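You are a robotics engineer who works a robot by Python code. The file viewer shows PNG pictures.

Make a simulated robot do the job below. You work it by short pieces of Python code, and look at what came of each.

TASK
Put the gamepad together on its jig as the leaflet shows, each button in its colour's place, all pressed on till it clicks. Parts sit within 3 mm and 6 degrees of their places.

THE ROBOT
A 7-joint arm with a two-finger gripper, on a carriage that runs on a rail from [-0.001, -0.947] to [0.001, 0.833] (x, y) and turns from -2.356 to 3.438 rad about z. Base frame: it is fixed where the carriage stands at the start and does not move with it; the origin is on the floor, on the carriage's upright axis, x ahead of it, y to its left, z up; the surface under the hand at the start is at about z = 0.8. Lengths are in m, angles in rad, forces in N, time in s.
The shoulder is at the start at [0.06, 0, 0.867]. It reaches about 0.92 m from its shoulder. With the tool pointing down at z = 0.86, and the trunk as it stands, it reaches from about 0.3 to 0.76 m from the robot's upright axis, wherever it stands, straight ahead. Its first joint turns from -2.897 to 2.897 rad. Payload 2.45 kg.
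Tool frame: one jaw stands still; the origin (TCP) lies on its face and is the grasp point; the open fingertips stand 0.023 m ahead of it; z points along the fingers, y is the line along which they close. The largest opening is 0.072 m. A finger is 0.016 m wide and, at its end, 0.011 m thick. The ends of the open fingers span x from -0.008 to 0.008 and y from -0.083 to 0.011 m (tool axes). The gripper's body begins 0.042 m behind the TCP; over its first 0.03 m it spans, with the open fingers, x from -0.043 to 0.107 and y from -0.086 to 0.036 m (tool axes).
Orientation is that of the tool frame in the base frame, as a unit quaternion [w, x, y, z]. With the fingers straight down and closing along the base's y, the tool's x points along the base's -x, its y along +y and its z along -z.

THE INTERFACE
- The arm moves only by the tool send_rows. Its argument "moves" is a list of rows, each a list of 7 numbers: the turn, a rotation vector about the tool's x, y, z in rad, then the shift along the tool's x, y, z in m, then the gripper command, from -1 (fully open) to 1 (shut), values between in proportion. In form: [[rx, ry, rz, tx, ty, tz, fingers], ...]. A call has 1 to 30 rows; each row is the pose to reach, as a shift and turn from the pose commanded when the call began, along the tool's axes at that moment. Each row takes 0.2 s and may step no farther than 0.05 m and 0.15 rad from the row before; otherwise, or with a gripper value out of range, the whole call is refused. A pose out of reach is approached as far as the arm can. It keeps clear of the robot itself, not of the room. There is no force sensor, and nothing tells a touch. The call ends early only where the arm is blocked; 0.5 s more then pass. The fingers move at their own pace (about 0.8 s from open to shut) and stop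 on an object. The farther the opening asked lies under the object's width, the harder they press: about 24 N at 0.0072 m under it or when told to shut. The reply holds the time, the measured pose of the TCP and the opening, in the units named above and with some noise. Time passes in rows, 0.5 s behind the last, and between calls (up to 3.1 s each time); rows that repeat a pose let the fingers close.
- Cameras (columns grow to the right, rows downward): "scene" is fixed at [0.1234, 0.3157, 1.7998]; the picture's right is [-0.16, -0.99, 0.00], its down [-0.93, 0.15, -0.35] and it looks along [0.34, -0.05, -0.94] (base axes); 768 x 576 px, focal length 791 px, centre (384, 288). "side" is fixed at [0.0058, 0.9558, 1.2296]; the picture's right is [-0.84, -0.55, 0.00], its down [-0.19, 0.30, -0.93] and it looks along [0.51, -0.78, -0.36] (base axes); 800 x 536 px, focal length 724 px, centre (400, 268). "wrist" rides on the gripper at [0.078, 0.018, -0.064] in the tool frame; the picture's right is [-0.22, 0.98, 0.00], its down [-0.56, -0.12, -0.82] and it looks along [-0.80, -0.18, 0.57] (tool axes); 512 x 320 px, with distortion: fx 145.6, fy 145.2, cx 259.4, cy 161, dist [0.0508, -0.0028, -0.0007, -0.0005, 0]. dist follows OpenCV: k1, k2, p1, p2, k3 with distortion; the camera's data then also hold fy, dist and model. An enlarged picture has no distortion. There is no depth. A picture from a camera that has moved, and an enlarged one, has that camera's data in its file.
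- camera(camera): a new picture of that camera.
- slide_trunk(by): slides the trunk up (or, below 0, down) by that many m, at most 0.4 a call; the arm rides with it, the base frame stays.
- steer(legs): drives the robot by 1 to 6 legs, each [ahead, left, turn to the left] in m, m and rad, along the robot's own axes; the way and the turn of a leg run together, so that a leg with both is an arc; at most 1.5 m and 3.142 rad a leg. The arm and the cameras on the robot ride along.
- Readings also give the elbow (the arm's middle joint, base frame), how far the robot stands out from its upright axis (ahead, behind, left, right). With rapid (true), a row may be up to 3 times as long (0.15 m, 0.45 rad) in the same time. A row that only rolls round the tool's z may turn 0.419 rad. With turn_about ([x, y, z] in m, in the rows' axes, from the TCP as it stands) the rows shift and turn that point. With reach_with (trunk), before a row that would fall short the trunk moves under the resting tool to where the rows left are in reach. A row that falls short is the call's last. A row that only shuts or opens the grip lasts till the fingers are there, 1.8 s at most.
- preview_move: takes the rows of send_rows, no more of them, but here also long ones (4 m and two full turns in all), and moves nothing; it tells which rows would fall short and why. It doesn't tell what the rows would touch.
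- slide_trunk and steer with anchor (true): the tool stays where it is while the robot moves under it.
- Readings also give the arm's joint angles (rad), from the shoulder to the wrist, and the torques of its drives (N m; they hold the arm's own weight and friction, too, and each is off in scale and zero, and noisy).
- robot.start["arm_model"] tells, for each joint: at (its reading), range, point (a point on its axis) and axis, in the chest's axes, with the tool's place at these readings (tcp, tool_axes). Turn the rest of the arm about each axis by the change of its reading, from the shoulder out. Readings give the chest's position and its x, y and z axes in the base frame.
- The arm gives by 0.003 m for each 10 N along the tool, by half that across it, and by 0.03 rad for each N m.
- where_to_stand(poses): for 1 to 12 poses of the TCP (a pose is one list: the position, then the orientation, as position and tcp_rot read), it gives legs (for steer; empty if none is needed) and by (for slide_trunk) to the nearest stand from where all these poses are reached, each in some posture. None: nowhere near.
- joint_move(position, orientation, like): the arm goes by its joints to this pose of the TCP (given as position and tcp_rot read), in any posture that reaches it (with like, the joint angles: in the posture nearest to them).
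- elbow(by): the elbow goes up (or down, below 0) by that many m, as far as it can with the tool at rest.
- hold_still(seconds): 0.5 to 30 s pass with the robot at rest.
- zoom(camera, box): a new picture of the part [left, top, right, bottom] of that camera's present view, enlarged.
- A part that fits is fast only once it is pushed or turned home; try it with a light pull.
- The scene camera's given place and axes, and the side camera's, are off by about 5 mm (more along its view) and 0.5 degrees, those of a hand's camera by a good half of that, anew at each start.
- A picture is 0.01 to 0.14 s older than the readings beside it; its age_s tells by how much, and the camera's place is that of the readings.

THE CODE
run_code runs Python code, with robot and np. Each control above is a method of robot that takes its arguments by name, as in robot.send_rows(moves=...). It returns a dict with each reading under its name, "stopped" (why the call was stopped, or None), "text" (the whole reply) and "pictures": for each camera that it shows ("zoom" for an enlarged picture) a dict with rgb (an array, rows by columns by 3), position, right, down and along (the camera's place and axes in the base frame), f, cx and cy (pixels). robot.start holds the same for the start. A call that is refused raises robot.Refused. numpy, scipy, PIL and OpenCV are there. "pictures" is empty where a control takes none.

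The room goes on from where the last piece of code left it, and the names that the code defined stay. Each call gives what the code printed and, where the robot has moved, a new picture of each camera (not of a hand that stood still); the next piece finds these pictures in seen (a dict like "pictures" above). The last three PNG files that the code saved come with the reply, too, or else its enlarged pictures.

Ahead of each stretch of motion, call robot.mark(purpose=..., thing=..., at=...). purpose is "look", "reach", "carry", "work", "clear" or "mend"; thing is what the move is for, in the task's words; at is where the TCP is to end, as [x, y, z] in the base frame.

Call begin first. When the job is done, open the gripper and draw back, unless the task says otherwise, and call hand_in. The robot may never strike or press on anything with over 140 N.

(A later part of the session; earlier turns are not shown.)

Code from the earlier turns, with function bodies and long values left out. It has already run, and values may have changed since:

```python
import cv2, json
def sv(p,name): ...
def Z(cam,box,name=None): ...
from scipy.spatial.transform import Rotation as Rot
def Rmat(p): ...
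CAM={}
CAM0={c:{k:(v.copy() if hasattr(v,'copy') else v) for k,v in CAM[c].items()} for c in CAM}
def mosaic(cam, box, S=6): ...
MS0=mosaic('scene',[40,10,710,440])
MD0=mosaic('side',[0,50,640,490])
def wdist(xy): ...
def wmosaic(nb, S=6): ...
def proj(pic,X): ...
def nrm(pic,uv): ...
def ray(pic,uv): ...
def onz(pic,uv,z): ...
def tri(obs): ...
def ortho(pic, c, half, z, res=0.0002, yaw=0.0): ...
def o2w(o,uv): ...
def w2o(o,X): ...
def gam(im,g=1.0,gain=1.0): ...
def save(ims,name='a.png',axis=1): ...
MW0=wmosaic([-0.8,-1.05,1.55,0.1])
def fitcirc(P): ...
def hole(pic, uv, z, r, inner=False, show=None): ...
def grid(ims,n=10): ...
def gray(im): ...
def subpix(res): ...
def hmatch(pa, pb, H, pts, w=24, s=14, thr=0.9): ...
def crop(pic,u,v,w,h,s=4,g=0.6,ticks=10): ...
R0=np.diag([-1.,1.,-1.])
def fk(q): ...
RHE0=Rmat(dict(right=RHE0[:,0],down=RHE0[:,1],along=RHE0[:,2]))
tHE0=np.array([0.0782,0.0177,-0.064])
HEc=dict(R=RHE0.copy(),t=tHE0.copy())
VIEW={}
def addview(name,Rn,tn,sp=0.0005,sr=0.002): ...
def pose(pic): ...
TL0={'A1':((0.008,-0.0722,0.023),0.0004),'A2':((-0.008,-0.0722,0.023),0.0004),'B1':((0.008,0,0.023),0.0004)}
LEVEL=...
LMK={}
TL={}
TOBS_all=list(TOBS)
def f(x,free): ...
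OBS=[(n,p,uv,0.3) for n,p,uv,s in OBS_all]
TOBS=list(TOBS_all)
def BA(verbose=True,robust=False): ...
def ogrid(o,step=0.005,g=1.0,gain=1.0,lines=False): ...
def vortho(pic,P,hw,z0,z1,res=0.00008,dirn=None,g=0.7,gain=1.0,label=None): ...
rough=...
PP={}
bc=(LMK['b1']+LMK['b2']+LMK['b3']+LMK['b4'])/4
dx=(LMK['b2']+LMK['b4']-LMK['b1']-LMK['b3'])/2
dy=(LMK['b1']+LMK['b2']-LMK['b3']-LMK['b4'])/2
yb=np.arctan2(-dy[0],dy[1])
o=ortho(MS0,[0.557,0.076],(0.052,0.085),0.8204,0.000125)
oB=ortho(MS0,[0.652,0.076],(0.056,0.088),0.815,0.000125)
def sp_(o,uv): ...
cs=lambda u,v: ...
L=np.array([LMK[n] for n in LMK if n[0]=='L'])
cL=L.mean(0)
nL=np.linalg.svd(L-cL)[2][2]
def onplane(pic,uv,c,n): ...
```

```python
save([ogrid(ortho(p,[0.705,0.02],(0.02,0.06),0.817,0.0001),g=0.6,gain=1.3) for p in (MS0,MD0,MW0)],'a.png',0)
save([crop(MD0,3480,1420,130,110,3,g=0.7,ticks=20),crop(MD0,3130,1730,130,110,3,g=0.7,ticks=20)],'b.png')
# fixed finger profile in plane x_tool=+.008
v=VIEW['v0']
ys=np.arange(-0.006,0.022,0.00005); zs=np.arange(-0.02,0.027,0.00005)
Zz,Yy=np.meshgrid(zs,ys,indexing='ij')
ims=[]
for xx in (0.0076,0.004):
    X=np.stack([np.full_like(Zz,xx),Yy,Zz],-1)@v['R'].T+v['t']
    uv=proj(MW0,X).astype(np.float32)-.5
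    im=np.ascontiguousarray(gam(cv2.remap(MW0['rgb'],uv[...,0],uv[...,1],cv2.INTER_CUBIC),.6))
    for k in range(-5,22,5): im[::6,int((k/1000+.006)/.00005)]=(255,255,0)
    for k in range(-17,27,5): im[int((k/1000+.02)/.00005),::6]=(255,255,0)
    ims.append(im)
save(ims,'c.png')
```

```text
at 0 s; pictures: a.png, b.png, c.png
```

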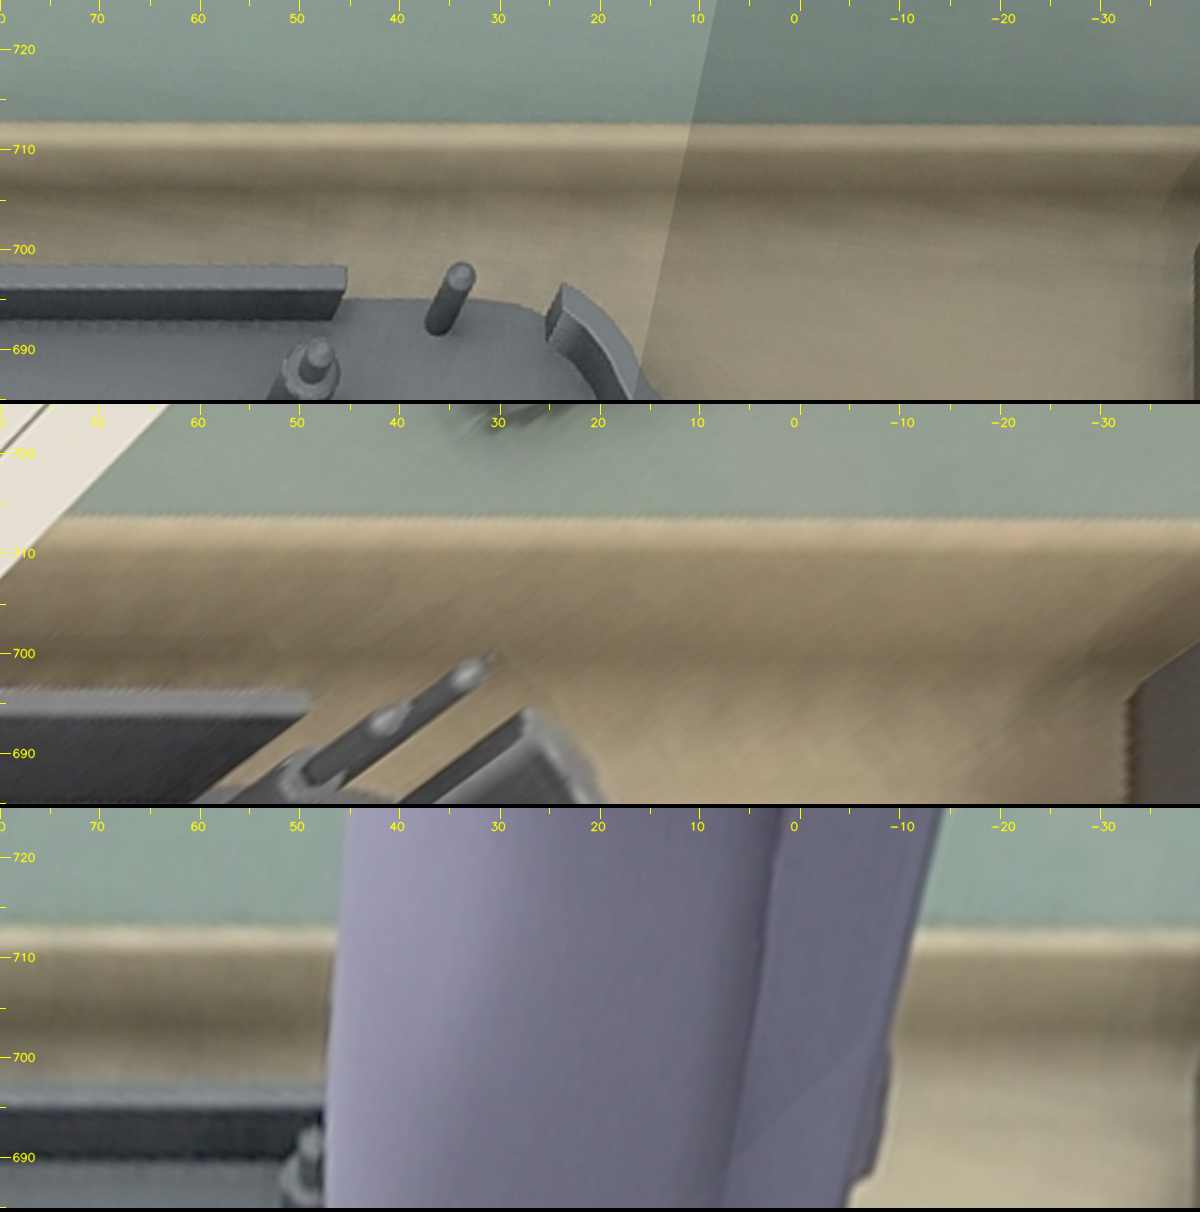

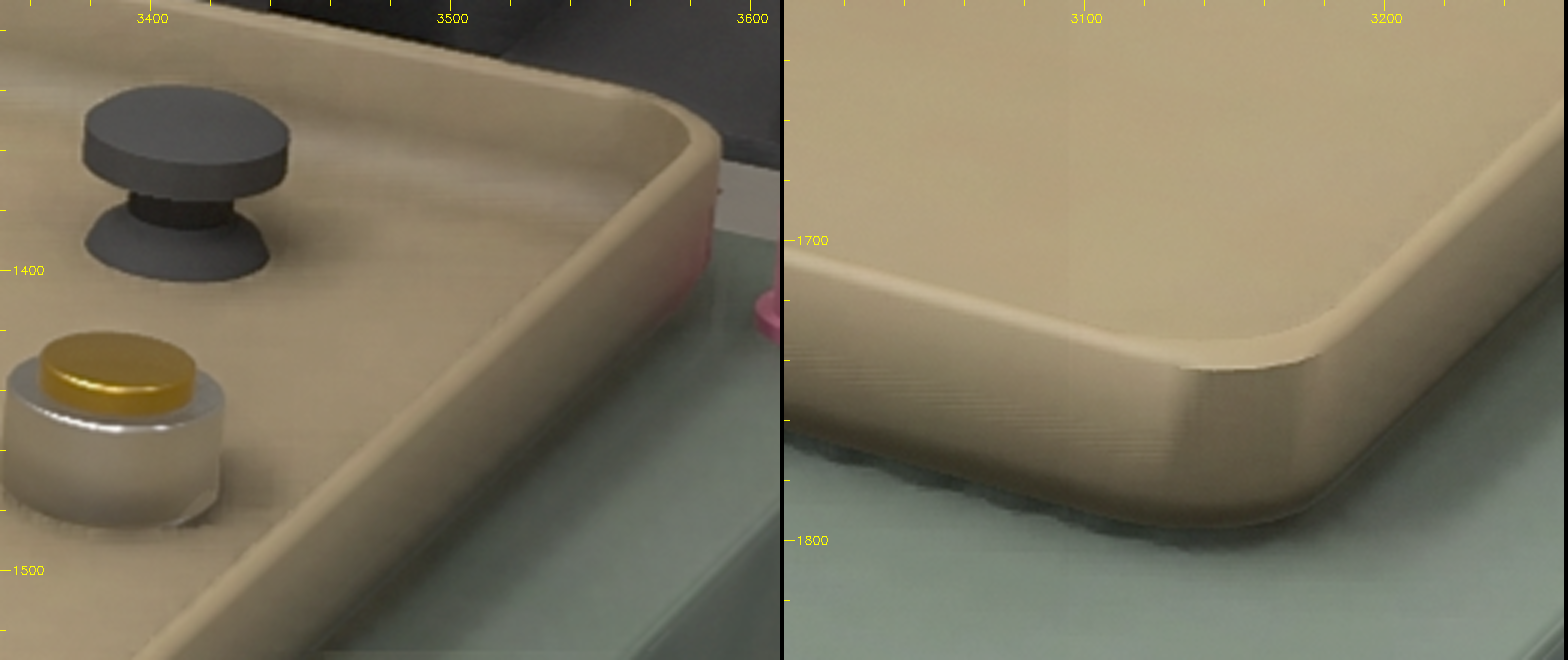

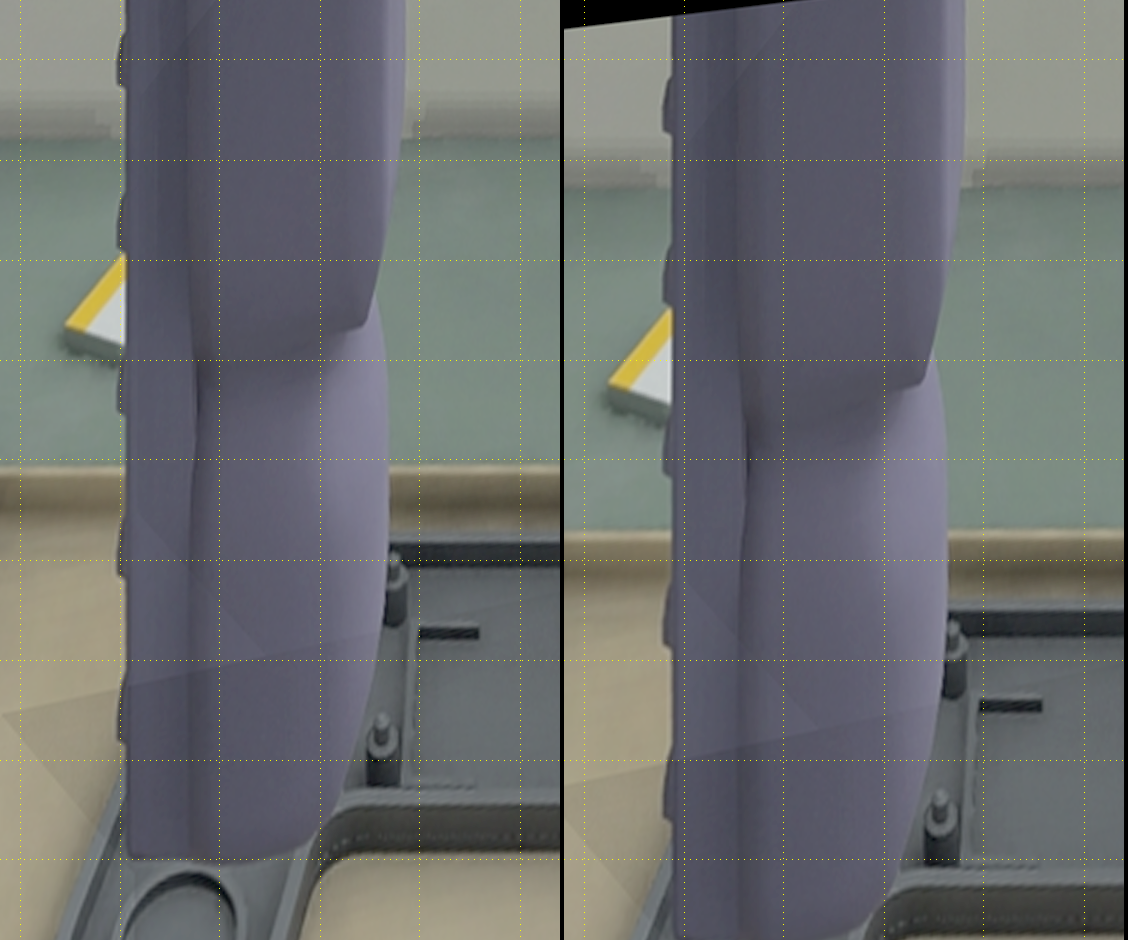

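```python
from scipy.spatial.transform import Slerp
def Rz(a): return Rot.from_euler('z',a,degrees=True).as_matrix()
def Rt(psi,lean=0.): return Rz(psi)@R0@Rot.from_euler('y',lean,degrees=True).as_matrix()
TIP=0.023
CMD=dict(R=R0.copy(),t=np.array([0.4624,0.0509,1.0515]),w=0.072)
LOG=[]
def gcmd(w): return float(np.clip(1-2*w/0.072,-1,1))
def rows_of(poses):
    out=[]
    for t,R,w in poses:
        out.append([float(v) for v in np.r_[Rot.from_matrix(CMD['R'].T@R).as_rotvec(),CMD['R'].T@(np.array(t)-CMD['t']),gcmd(w)]])
    return out
def plan(wps,v=0.04,vr=0.14,acc=0.014,blend=0.04,vend=None):
    # wps: list of (t,R,w) ; None keeps the former value. Rounded corners, eased speed; one pose per 0.2 s row
    P=[CMD['t']];Rs=[CMD['R']];Ws=[CMD['w']]
    for t,R,w in wps:
        P.append(P[-1] if t is None else np.array(t,float)); Rs.append(Rs[-1] if R is None else R); Ws.append(Ws[-1] if w is None else w)
    P=np.array(P); n=len(P)
    rv=[np.zeros(3)]+[Rot.from_matrix(Rs[i-1].T@Rs[i]).as_rotvec() for i in range(1,n)]
    seg=np.array([max(np.linalg.norm(P[i]-P[i-1]),np.linalg.norm(rv[i])*v/vr,1e-6) for i in range(1,n)])
    S=np.r_[0,np.cumsum(seg)]
    def lin(s):
        i=int(np.clip(np.searchsorted(S,s),1,n-1)); f=np.clip((s-S[i-1])/seg[i-1],0,1)
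        return P[i-1]+f*(P[i]-P[i-1]),Rs[i-1]@Rot.from_rotvec(rv[i]*f).as_matrix(),Ws[i-1]+f*(Ws[i]-Ws[i-1])
    bl=[0]+[min(blend if np.isscalar(blend) else blend[i-1],0.5*seg[i-1],0.5*seg[i]) for i in range(1,n-1)]+[0]
    def at(s):
        t,R,w=lin(s)
        for i in range(1,n-1):
            if abs(s-S[i])<bl[i]:
                u=(s-S[i]+bl[i])/(2*bl[i]); a_=lin(S[i]-bl[i]);b_=lin(S[i]+bl[i])
                t=(1-u)**2*a_[0]+2*u*(1-u)*P[i]+u*u*b_[0]
                R=Rs[i]@Rot.from_rotvec((1-u)**2*Rot.from_matrix(Rs[i].T@a_[1]).as_rotvec()+u*u*Rot.from_matrix(Rs[i].T@b_[1]).as_rotvec()).as_matrix()
        return t,R,w
    Ltot=S[-1]; ss=np.linspace(0,Ltot,800); ae=acc if vend is None else vend
    vv=np.minimum(v,np.minimum(np.sqrt(2*acc*np.maximum(ss,1e-7)),np.sqrt(2*ae*np.maximum(Ltot-ss,1e-7))))
    T=np.r_[0,np.cumsum(np.diff(ss)*2/(vv[1:]+vv[:-1]))]
    N=max(1,int(np.ceil(T[-1])))
    return [at(np.interp(T[-1]*(k+1)/N,T,ss)) if k<N-1 else (P[-1],Rs[-1],Ws[-1]) for k in range(N)]
LC=np.array([(0.7727,0.6058,1.0653),(0.7051,0.1975,1.0653),(0.5588,0.2218,0.8086),(0.6261,0.6307,0.808)])
def _box(x,y,z,n=7): return np.array([(a,b,c) for a in np.linspace(*x,n) for b in np.linspace(*y,n) for c in np.linspace(*z,3)])
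HAND=np.vstack([_box((-.043,.107),(-.086,.036),(-.10,-.042)),_box((-.008,.008),(-.085,.013),(-.042,.023)),_box((-.075,.075),(-.075,.075),(-.25,-.10))])
def leaflet_gap(poses,extra=None):
    e1=LC[3]-LC[2];l1=np.linalg.norm(e1);e1=e1/l1;e2=LC[1]-LC[2];l2=np.linalg.norm(e2);e2=e2/l2;nn=np.cross(e2,e1)
    nn*=-np.sign(nn[0]); best=9
    for t,R,w in poses:
        X=(HAND if extra is None else np.vstack([HAND,extra]))@R.T+t-LC[2]
        a_=X@e1;b_=X@e2;c_=X@nn
        d=np.sqrt((a_-np.clip(a_,0,l1))**2+(b_-np.clip(b_,0,l2))**2+np.maximum(c_,0)**2); best=min(best,d.min())
    return best
def q2R(q): return Rot.from_quat([q[1],q[2],q[3],q[0]]).as_matrix()
def R2q(R):
    q=Rot.from_matrix(R).as_quat(); return [float(q[3]),float(q[0]),float(q[1]),float(q[2])]
def toolfromcam(p):
    R=Rmat(p)@RHE0.T; return R,np.array(p['position'])-R@tHE0
def send(poses,quiet=False,**kw):
    global LAST
    for i in range(0,len(poses),30):
        ch=poses[i:i+30]
        r=robot.send_rows(moves=rows_of(ch),**kw); LAST=r
        CMD['t']=np.array(ch[-1][0],float);CMD['R']=ch[-1][1];CMD['w']=ch[-1][2]
        if r['stopped']: print('STOPPED',r['text']); raise RuntimeError('stopped')
    return report(r,quiet,len(poses))
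def report(r,quiet=False,n=0):
    p=r['pictures'].get('wrist') or robot.camera(camera='wrist')['pictures']['wrist']
    Rc,tc=toolfromcam(p); Rr=q2R(r['tcp_rot'])
    e=dict(t=r['t'],cmd=dict(CMD),Rc=Rc,tc=tc,Rr=Rr,tr=np.array(r['position']),w=r['grip_width'],q=np.array(r['joint angles']),tau=np.array(r['joint torques']),chest=np.array(r['chest position']))
    LOG.append(e)
    if not quiet:
        print('t',r['t'],'rows',n,'cmd',(CMD['t']*1000).round(1),'read-cmd',((e['tr']-CMD['t'])*1000).round(1),'cam-cmd',((tc-CMD['t'])*1000).round(1),
          'rot',(Rot.from_matrix(Rr@CMD['R'].T).as_rotvec()*1000).round(1),(Rot.from_matrix(Rc@CMD['R'].T).as_rotvec()*1000).round(1),'w',r['grip_width'])
        print('   q',e['q'],'tau',e['tau'],'chest',e['chest'])
    return e
def go(wps,check=True,quiet=False,**kw):
    ps=plan(wps,**kw); g=leaflet_gap(ps)
    if check and g<0.012: raise RuntimeError('leaflet gap %.3f'%g)
    return send(ps,quiet)
def prev(poses):
    r=robot.preview_move(moves=rows_of(poses)); return r['text']
for n,t,psi in [('shell',(0.648,0.076,0.8335),90),('jig',(0.447,0.409,0.837),90),('bat',(0.757,-0.012,0.826),110),('bat2',(0.78,-0.02,0.826),-70),('pink',(0.316,-0.089,0.83),0),('s2',(0.317,0.088,0.833),0)]:
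    print(n,prev([(np.array(t)+[0,0,.05],Rt(psi),.02),(t,Rt(psi),.02)]))
```

```text
shell every row is in reach
jig every row is in reach
bat every row is in reach
bat2 would fall short: row 1 (row 1: the arm is stretched; short by 0.015 m and 0.052 rad; another posture of the arm reaches the last pose; with reach_with the robot looks for a place from which the rows are in reach)
pink every row is in reach
s2 every row is in reach
at 0 s; pictures: scene, wrist, side
```

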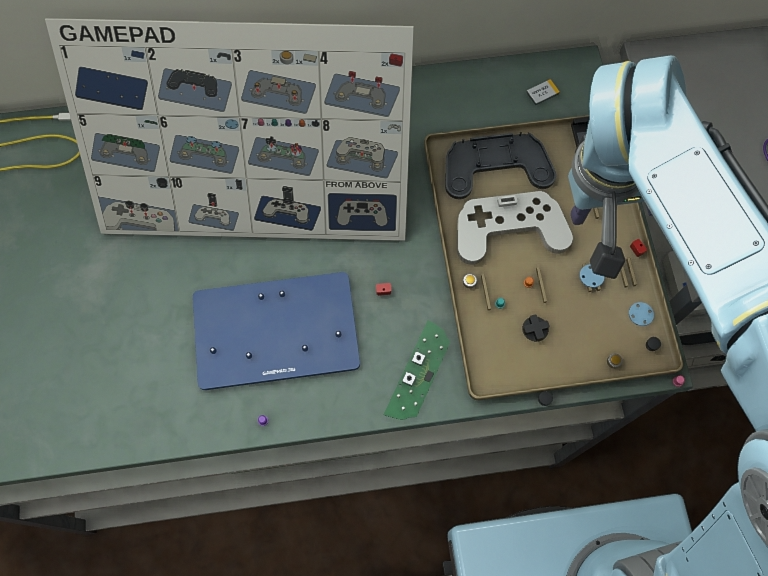

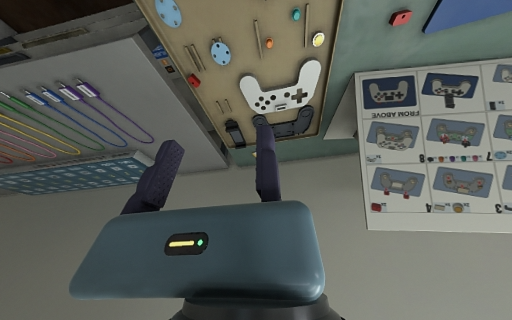

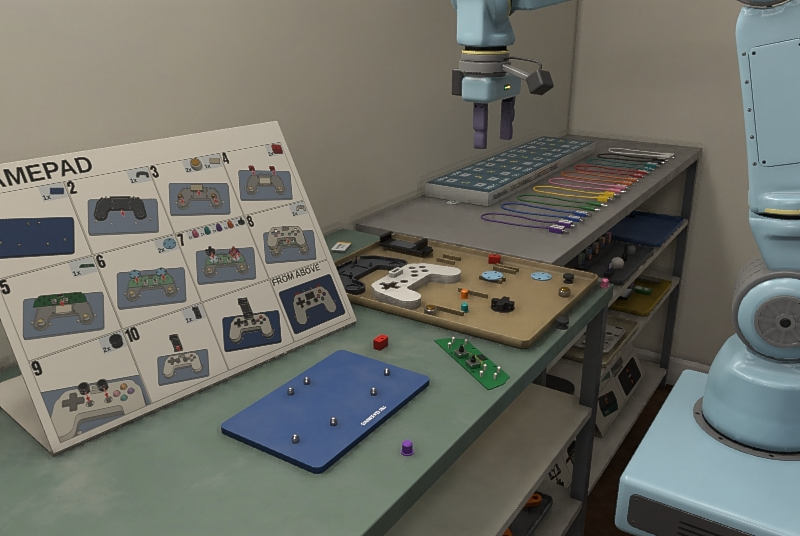

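```python
robot.mark(purpose='reach',thing='back shell',at=[0.648,0.076,0.833])
e=go([((0.647,0.076,0.90),Rt(90),0.012),((0.647,0.076,0.856),None,None)])
print(LAST['text'])
```

```text
t 3.9 rows 16 cmd [647.  76. 856.] read-cmd [-0.4 -0.3 -1. ] cam-cmd [-0.8  1.2 -0.2] rot [-1.4  4.2 -2.8] [-2.7  2.8 -3. ] w 0.0119
   q [ 0.012  0.702  0.239  1.368 -0.534  1.29  -1.674] tau [ -0.31 -22.65   1.59  -4.84   0.1   -0.21   0.13] chest [ 0.0003 -0.0012  0.8669]
t: 3.9
position: [0.6466, 0.0757, 0.855]
tcp_rot: [-0.002, -0.706, 0.708, 0.001]
grip_width: 0.0119
joint angles: [0.012, 0.702, 0.239, 1.368, -0.534, 1.29, -1.674]
joint torques: [-0.31, -22.65, 1.59, -4.84, 0.1, -0.21, 0.13]
elbow: [0.3514, 0.0062, 1.1515]
joints allow a turn about the tool's z of: [6.283, -1.571]
trunk travel left (down, up): [-0.35, 0.24]
robot x, y, heading: [-0.0016, -0.0047, 0.001]
stands out: [0.725, 0.228, 1.043, 1.157]
chest position: [0.0003, -0.0012, 0.8669]
chest axes: [[1.0, 0.0, 0.0], [0.0, 1.0, 0.0], [0.0, 0.0, 1.0]]
at 4 s; pictures: scene, wrist, side
```

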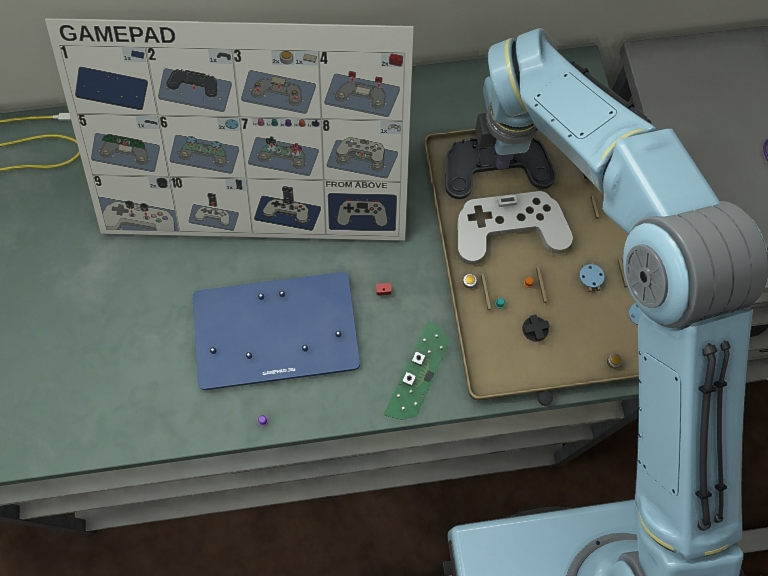

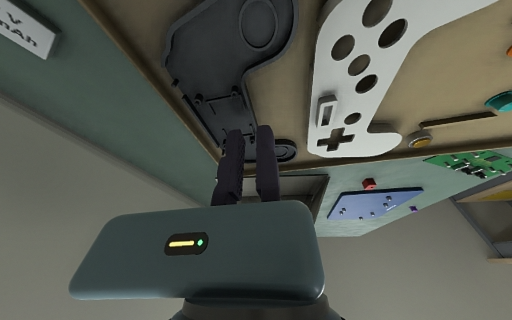

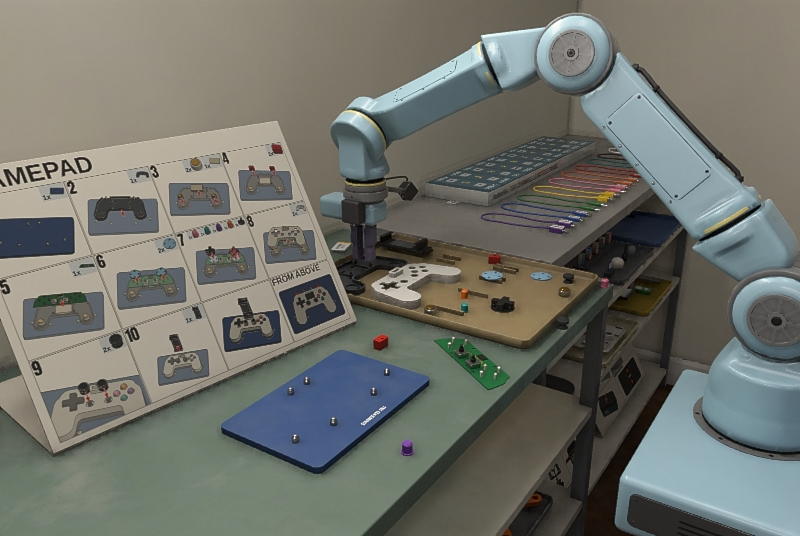

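```python
def wview(name,nb,S=6):
    m=wmosaic(nb,S); m['view']=name
    if name not in VIEW: addview(name,m['Rn'],m['tn'])
    return m
def shot(cam,X,view=None,S=6):
    c=CAM[cam]; u=proj(dict(cam=cam,f=c['f'],cx=c['cx'],cy=c['cy']),X)
    w,h=c['W']/S,c['H']/S
    l=float(np.clip(u[0]-w/2,0,c['W']-w-1e-6));t=float(np.clip(u[1]-h/2,0,c['H']-h-1e-6))
    p=Z(cam,[l,t,l+w,t+h]); return dict(rgb=p['rgb'],f=p['f'],cx=p['cx'],cy=p['cy'],cam=cam,view=view)
MW1=wview('v1',[-1.6,-1.05,1.5,0.55])
D1=shot('side',(0.65,0.076,0.84),'v1'); S1=shot('scene',(0.65,0.076,0.83),'v1')
save(cv2.resize(gam(MW1['rgb'],.7),None,fx=.55,fy=.55,interpolation=cv2.INTER_AREA))
save([gam(D1['rgb'],.6),gam(S1['rgb'],.6)],'b.png')
sh=[]
for n,r_ in [('fL',.0063),('fR',.0063),('fW',.0058),('fN',.0058),('fE',.0058),('fS',.0058),('t1',.0019)]:
    try:
        u0=proj(MW1,LMK[n]); uv,rad,e=hole(MW1,u0,LMK[n][2],r_,show=sh); print(n,u0,uv,rad*1000,e*1000)
    except Exception as ex: print(n,ex)
save(grid(sh,8),'c.png')
```

```text
fL [1964.4107  663.8923] [1943.8728  669.7811] 6.279435738629805 0.01394092141371442
fR [2042.9673  460.2747] [2015.5248  473.6795] 6.276229723023186 0.027741105178288903
fW [1998.9443  349.0528] [1970.3313  367.087 ] 5.817017365021653 0.019135701008824196
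fN [1905.3628  244.9862] [1877.2174  267.8166] 5.800924443054301 0.03484541056755445
fE axis 1 is out of bounds for array of dimension 1
fS [2185.075   177.8233] [2146.3511  204.0105] 5.799802790345733 0.033951043748622886
t1 [2067.5734 1073.3218] [2056.1168 1077.6239] 2.843999502784712 0.010348767937078663
at 4 s; pictures: a.png, b.png, c.png
```

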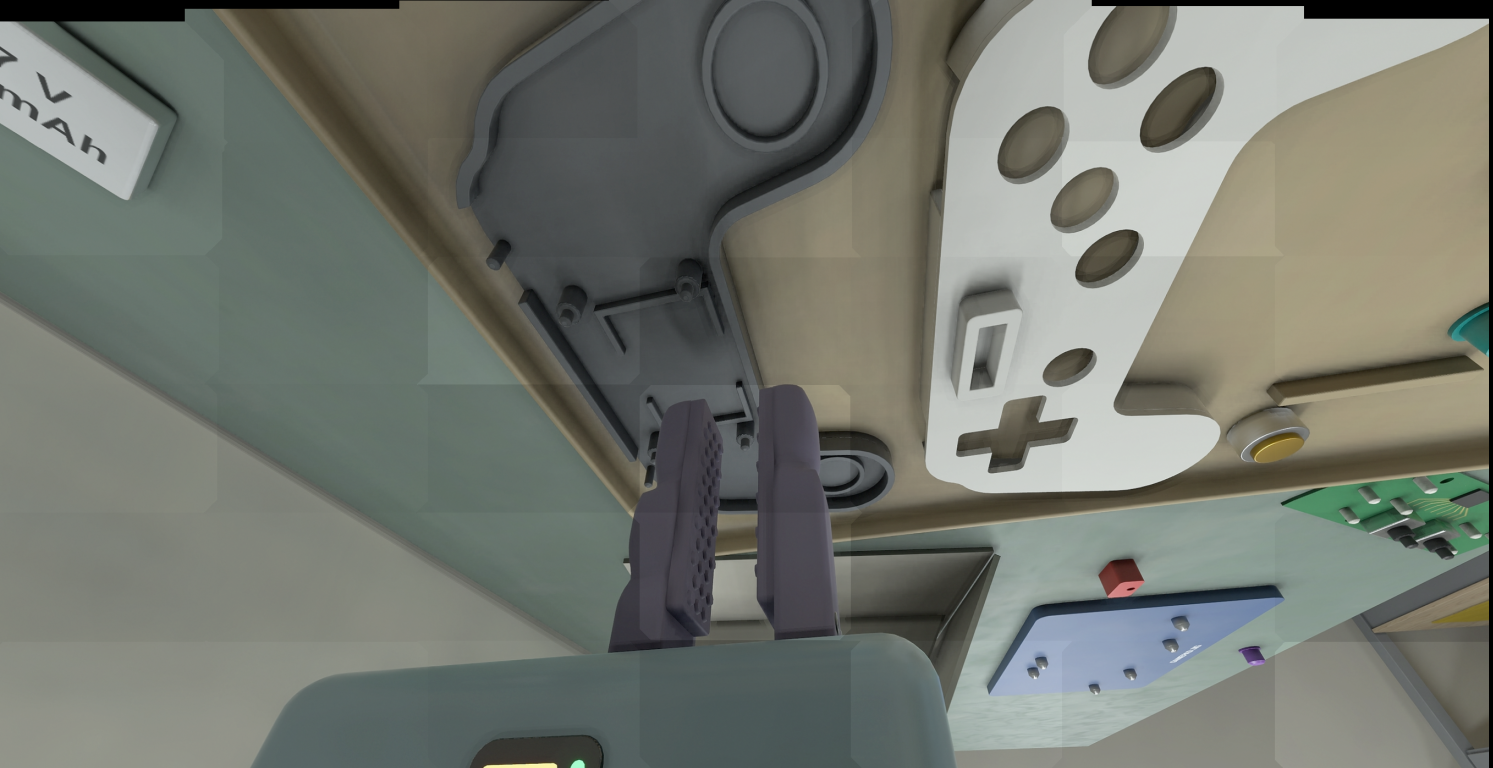

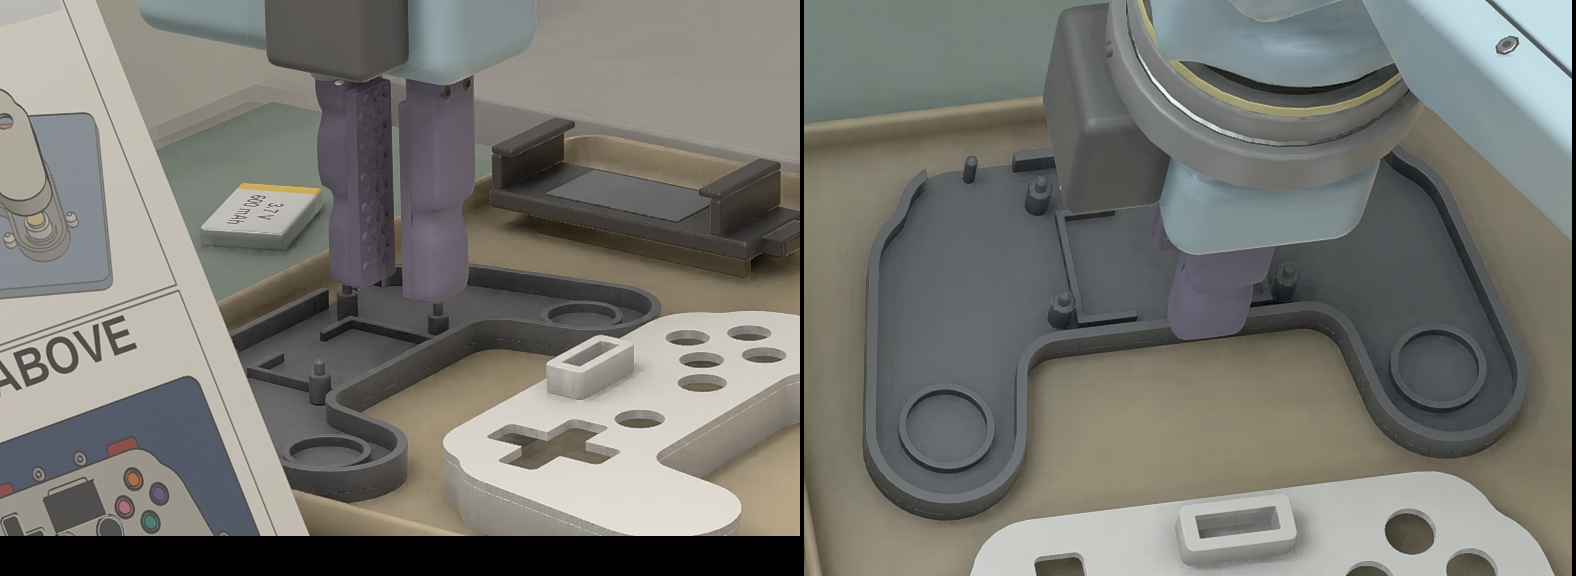

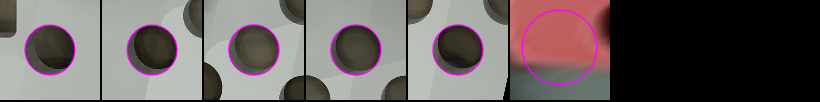

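```python
for n,r_ in [('fL',.0063),('fR',.0063),('fW',.0058),('fN',.0058),('fS',.0058)]:
    uv,rad,e=hole(MW1,proj(MW1,LMK[n]),LMK[n][2],r_); OBS.append((n,MW1,uv,0.4))
sh=[]
uv,rad,e=hole(MW1,np.array([1130.5,589.5])/.55,LMK['t1'][2],.0019,show=sh); print(uv,rad,e); OBS.append(('t1',MW1,uv,0.6))
sd=BA()
for n in ['fL','fR','b1','b2','b3','t1','p2W']: print(n,LMK[n],sd[n]*1000)
print(np.linalg.norm(LMK['fL']-LMK['fR']),np.linalg.norm(LMK['b1']-LMK['b3']),np.linalg.norm(LMK['b1']-LMK['b2']))
save([crop(D1,410,260,90,60,6,g=.5),],'a.png')
save([crop(D1,440,100,60,40,6,g=.5),crop(MD0,2875,345,60,40,6,g=.5)],'b.png')
save([crop(MW1,1330,770,170,110,4,g=.5),],'c.png')
```

```text
[2056.1443 1071.1621] 0.0019558773896319864 7.410691365114221e-05
chi2 29.16552964905277 348 3
scene [  2.7582  -3.346  -18.6082  -1.4735  -3.4533   0.0576] [1.3227 1.3556 2.3211 1.5603 1.3135 2.2844]
side [ 1.414  -3.5866  2.1951 -0.7368 -2.031   2.9136] [0.9815 2.1436 1.7896 2.3779 1.2845 2.559 ]
HE [-3.1232  7.6557 -0.4408  6.3265  1.512  -1.5388] [1.6873 2.1939 2.2908 0.3665 0.4291 0.3893]
v0 [-0.5214 -0.219  -0.2902  0.0244  0.3442 -0.1443]
v1 [-0.2215 -0.466   0.0095 -0.0726 -0.3459  0.1161]
A1 [  7.9658 -72.2661  23.0019]
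A2 [ -7.6383 -72.5046  23.0626]
B1 [ 7.7659  0.6102 22.9815]
worst [('L1253_924', 'wrist', 'v0', 0.8), ('L1130_910', 'wrist', 'v0', 0.7), ('B1', 'scene', 'v0', 0.7), ('L1516_923', 'wrist', 'v0', 0.7), ('A2', 'wrist', 'v0', 0.6), ('L1386_898', 'wrist', 'v0', 0.6)]
fL [0.5659 0.0922 0.819 ] [0.462  0.4206 0.6359]
fR [0.5659 0.0624 0.819 ] [0.4618 0.4169 0.6351]
b1 [0.4043 0.2306 0.8024] [0.7314 0.6633 0.7035]
b2 [0.3876 0.2047 0.8024] [0.7193 0.6605 0.7003]
b3 [0.3591 0.2598 0.8024] [0.8328 0.7536 0.7072]
t1 [0.4888 0.2631 0.8138] [0.6705 0.6324 0.7238]
p2W [ 0.4087 -0.0592  0.807 ] [0.6557 0.6656 0.6338]
0.02985362463076096 0.053815527184928276 0.030860980810147196
at 4 s; pictures: a.png, b.png, c.png
```

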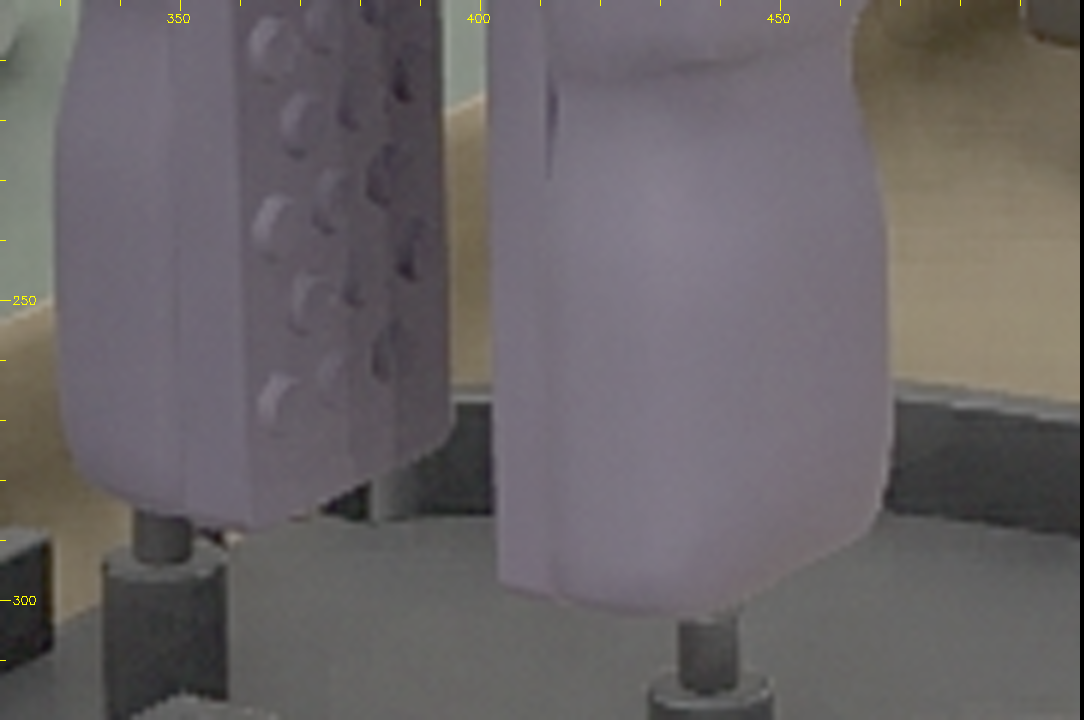

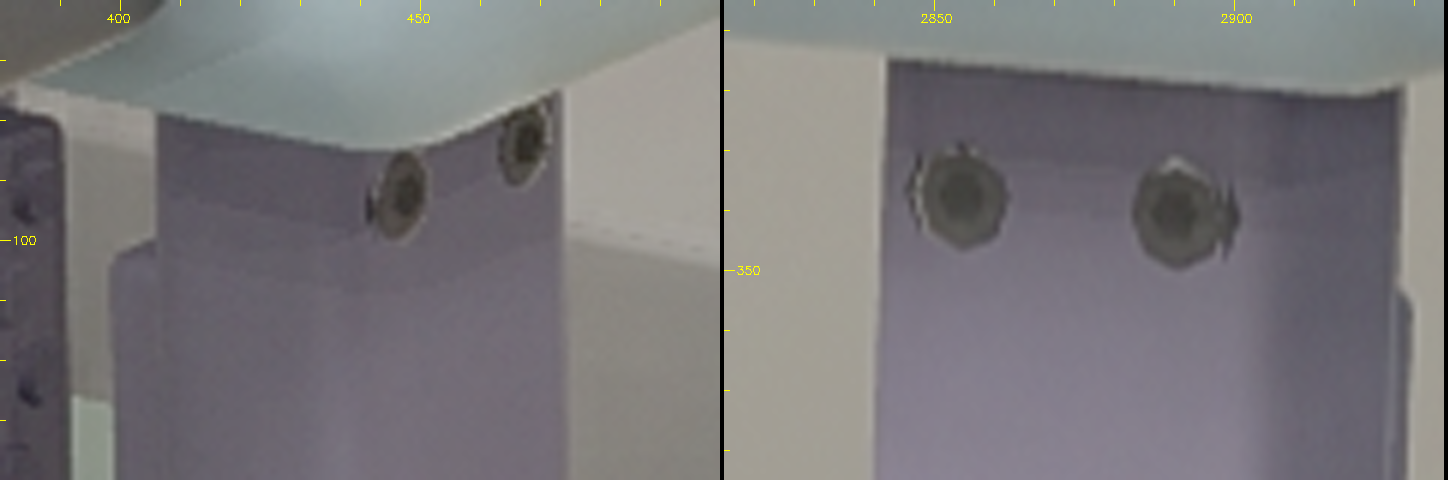

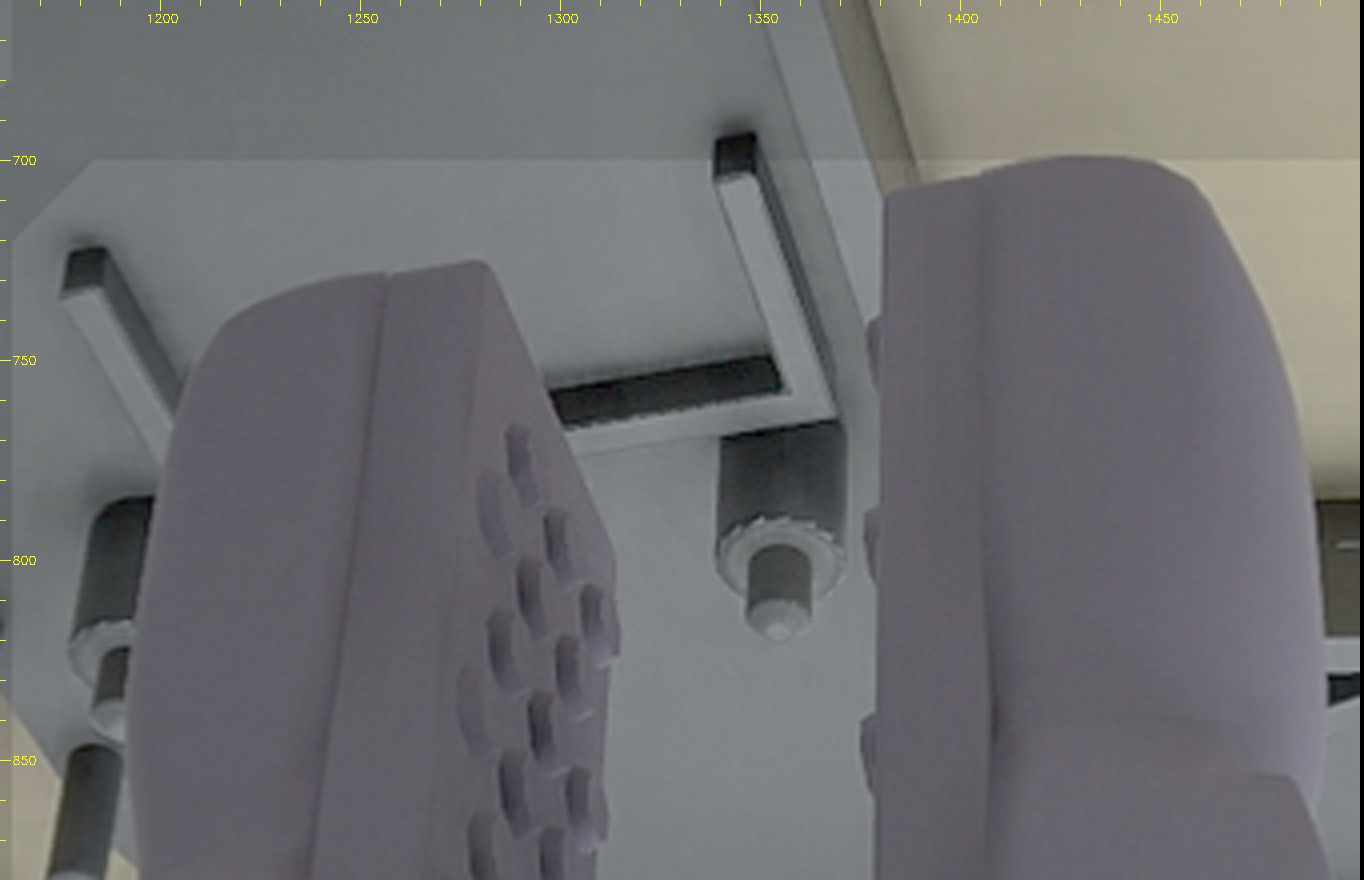

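```python
DIST=[('b1','b3',0.054,0.00008),('b2','b4',0.054,0.00008),('fL','fR',0.030,0.00008)]
def BA(verbose=True,robust=False):
    from collections import defaultdict
    by=defaultdict(list)
    for n,p,uv,s in OBS: by[n].append((p,uv))
    names=[n for n in by if len(by[n])>1]
    for n in names: LMK[n]=tri(by[n])[0]
    tn=list(TL0); used=set(o[1].get('view') for o in OBS+TOBS); vn=[v for v in VIEW if v in used]
    iv={v:18+6*i for i,v in enumerate(vn)}; k=18+6*len(vn)
    it={n:k+3*i for i,n in enumerate(tn)}; k+=3*len(tn)
    k0=k
    il={n:k+3*i for i,n in enumerate(names)}; k+=3*len(names)
    x0=np.zeros(k)
    for j,c in enumerate(['scene','side']):
        x0[6*j:6*j+3]=Rot.from_matrix(CAM0[c]['R'].T@CAM[c]['R']).as_rotvec(); x0[6*j+3:6*j+6]=CAM0[c]['R'].T@(CAM[c]['t']-CAM0[c]['t'])
    x0[12:15]=Rot.from_matrix(RHE0.T@HEc['R']).as_rotvec(); x0[15:18]=HEc['t']-tHE0
    for v in vn:
        x0[iv[v]:iv[v]+3]=Rot.from_matrix(VIEW[v]['R0'].T@VIEW[v]['R']).as_rotvec(); x0[iv[v]+3:iv[v]+6]=VIEW[v]['t']-VIEW[v]['t0']
    for n in tn: x0[it[n]:it[n]+3]=TL.get(n,TL0[n][0])
    for n in names: x0[il[n]:il[n]+3]=LMK[n]
    ob=[(n,p,nrm(p,uv),s/p['f'],False) for n,p,uv,s in OBS if n in il]+[(n,p,nrm(p,uv),s/p['f'],True) for n,p,uv,s in TOBS]
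    N=np.array([o[2] for o in ob]); S=np.array([o[3] for o in ob]); istool=np.array([o[4] for o in ob])
    ix=np.array([(it if o[4] else il)[o[0]] for o in ob])
    ci=np.array([{'scene':0,'side':1}.get(o[1]['cam'],2+vn.index(o[1]['view']) if o[1]['cam']=='wrist' else 0) for o in ob])
    vi=np.array([vn.index(o[1]['view']) if o[1].get('view') in vn else 0 for o in ob])
    VR0=np.array([VIEW[v]['R0'] for v in vn]); Vt0=np.array([VIEW[v]['t0'] for v in vn])
    sig=np.r_[[.009]*3,.005,.005,.01,[.009]*3,.005,.005,.01,[.005]*3,[.004]*3]
    sig=np.r_[sig,np.concatenate([[VIEW[v]['sr']]*3+[VIEW[v]['sp']]*3 for v in vn]),np.concatenate([np.ones(3)*TL0[n][1] for n in tn])]
    mu=np.r_[np.zeros(18+6*len(vn)),np.concatenate([TL0[n][0] for n in tn])]
    lev=[([il[n]+2 for n in g if n in il],s) for g,s in LEVEL]; lev=[l for l in lev if len(l[0])>1]
    def unpack(x):
        Rs=[CAM0[c]['R']@Rot.from_rotvec(x[6*j:6*j+3]).as_matrix() for j,c in enumerate(['scene','side'])]
        ts=[CAM0[c]['t']+CAM0[c]['R']@x[6*j+3:6*j+6] for j,c in enumerate(['scene','side'])]
        Rh=RHE0@Rot.from_rotvec(x[12:15]).as_matrix(); th=tHE0+x[15:18]
        xv=x[18:18+6*len(vn)].reshape(-1,6)
        VR=VR0@Rot.from_rotvec(xv[:,:3]).as_matrix(); Vt=Vt0+xv[:,3:]
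        return np.concatenate([Rs,VR@Rh]),np.concatenate([ts,Vt+VR@th]),Rh,th,VR,Vt
    wt=np.ones(len(ob))
    def res(x):
        CR,Ct,Rh,th,VR,Vt=unpack(x)
        X=x[ix[:,None]+np.arange(3)]
        X=np.where(istool[:,None],np.einsum('nij,nj->ni',VR[vi],X)+Vt[vi],X)
        q=np.einsum('nji,nj->ni',CR[ci],X-Ct[ci])
        e=(q[:,:2]/q[:,2:]-N)/S[:,None]*wt[:,None]
        return np.concatenate([e.ravel(),(x[:len(mu)]-mu)/sig]+[(x[g]-x[g].mean())/s for g,s in lev]+[[(np.linalg.norm(x[il[a]:il[a]+3]-x[il[b]:il[b]+3])-d)/s for a,b,d,s in DIST]])
    x=x0.copy()
    for iter in range(12):
        r0=res(x)
        if robust and iter>=2:
            e=np.linalg.norm(r0[:2*len(ob)].reshape(-1,2),axis=1)/wt; wt[:]=1/np.sqrt(1+(e/3)**2); r0=res(x)
        J=np.zeros((len(r0),k))
        for j in range(k):
            d=np.zeros(k); d[j]=1e-7; J[:,j]=(res(x+d)-r0)/1e-7
        dx=np.linalg.solve(J.T@J,-J.T@r0); x+=dx
        if np.abs(dx).max()<3e-6 and iter>2: break
    CR,Ct,Rh,th,VR,Vt=unpack(x)
    for j,c in enumerate(['scene','side']): CAM[c]['R']=CR[j]; CAM[c]['t']=Ct[j]
    HEc['R']=Rh;HEc['t']=th
    for i,v in enumerate(vn): VIEW[v]['R']=VR[i];VIEW[v]['t']=Vt[i]
    for n in tn: TL[n]=x[it[n]:it[n]+3].copy()
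    for n in names: LMK[n]=x[il[n]:il[n]+3].copy()
    r0=res(x); C=np.linalg.inv(J.T@J); sd=np.sqrt(np.diag(C))
    if verbose:
        print('chi2',r0@r0,len(r0)-k,iter)
        print('scene',x[:6]*1000,sd[:6]*1000); print('side',x[6:12]*1000,sd[6:12]*1000); print('HE',x[12:18]*1000,sd[12:18]*1000)
        for v in vn: print(v,x[iv[v]:iv[v]+6]*1000)
        print({n:(TL[n]*1000).round(2).tolist() for n in tn})
        e=np.linalg.norm(r0[:2*len(ob)].reshape(-1,2),axis=1)/wt
        print('worst',[(ob[i][0],ob[i][1]['cam'],ob[i][1].get('view'),round(float(e[i]),1)) for i in np.argsort(-e)[:6]])
    return {n:sd[il[n]:il[n]+3] for n in names}
sg=0.0002
TL0={'A1':((0.0077,-0.0726,0.023),sg),'A2':((-0.0077,-0.0726,0.023),sg),'B1':((0.0077,0.0004,0.023),sg),'B2':((-0.0077,0.0004,0.023),sg),
'C1':((0.0077,-0.0123,0.023),sg),'C2':((-0.0077,-0.0123,0.023),sg),'Sa':((-0.0046,0.012,-0.036),np.array([.0003,.003,.003])),'Sb':((0.0046,0.012,-0.036),np.array([.0003,.003,.003]))}
TOBS=[(n,p,u,1.0) for n,p,u,s in TOBS_all]+[('C1',MW1,(1281.5,724.5),1),('C1',D1,(395.5,273.5),1),('C2',MW1,(1314,798),1),('C2',D1,(362,288.5),1),('B2',D1,(403,296.5),1),
('Sa',MD0,(2854.7,338),.5),('Sa',D1,(447.3,92.3),.5),('Sb',MD0,(2890.3,340.5),.5),('Sb',D1,(467.8,83.7),.5)]
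sd=BA()
for n in ['fL','fR','b1','b2','b3','t1','p2W']: print(n,LMK[n],sd[n]*1000)
print(np.linalg.norm(LMK['fL']-LMK['fR']),np.linalg.norm(LMK['b1']-LMK['b3']),np.linalg.norm(LMK['b1']-LMK['b2']))
print(VIEW['v1']['t'],Rot.from_matrix(VIEW['v1']['R']@CMD['R'].T).as_rotvec())
```

```text
chi2 48.992663025152986 369 3
scene [  1.9967  -2.3747 -18.8069  -3.224   -3.5294  -2.9244] [1.201  1.159  1.9783 1.2693 1.2094 1.2678]
side [ 1.7209 -3.0026  1.1456 -1.4151 -1.0757 -0.7766] [0.9411 1.8475 1.4736 2.0852 1.0852 1.3557]
HE [-3.3158  6.3925 -1.7255  6.4594  2.0649 -1.8096] [1.6101 1.8446 1.7074 0.2043 0.2721 0.2296]
v0 [-1.3797  0.5151 -0.4081 -0.3813  0.3275  0.0687]
v1 [ 0.7669 -0.7799 -0.2856  0.3331 -0.3606 -0.0985]
{'A1': [7.68, -72.52, 23.06], 'A2': [-7.72, -72.58, 23.0], 'B1': [7.62, 0.86, 23.03], 'B2': [-7.57, 0.48, 22.85], 'C1': [7.65, -12.65, 23.03], 'C2': [-7.51, -12.62, 23.04], 'Sa': [-4.59, 14.36, -35.6], 'Sb': [4.46, 14.48, -35.67]}
worst [('B2', 'side', 'v1', 1.4), ('C2', 'wrist', 'v1', 1.3), ('C1', 'wrist', 'v1', 1.1), ('B1', 'scene', 'v0', 1.1), ('C1', 'side', 'v1', 1.0), ('B1', 'wrist', 'v0', 0.9)]
fL [0.5658 0.0925 0.8185] [0.4034 0.3943 0.4054]
fR [0.5658 0.0625 0.8185] [0.3989 0.3924 0.4055]
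b1 [0.4037 0.2313 0.8018] [0.5831 0.5594 0.4618]
b2 [0.3869 0.2053 0.8018] [0.5588 0.5734 0.4614]
b3 [0.3583 0.2606 0.8018] [0.6302 0.6176 0.4711]
t1 [0.4884 0.2639 0.8131] [0.5803 0.4907 0.4533]
p2W [ 0.408  -0.0594  0.8067] [0.5068 0.5335 0.469 ]
0.029979339098283233 0.05399458265261487 0.030970611117410216
[0.6465 0.0768 0.8557] [-0.0019  0.0021 -0.0027]
at 4 s; pictures: none, as the robot has not moved
```

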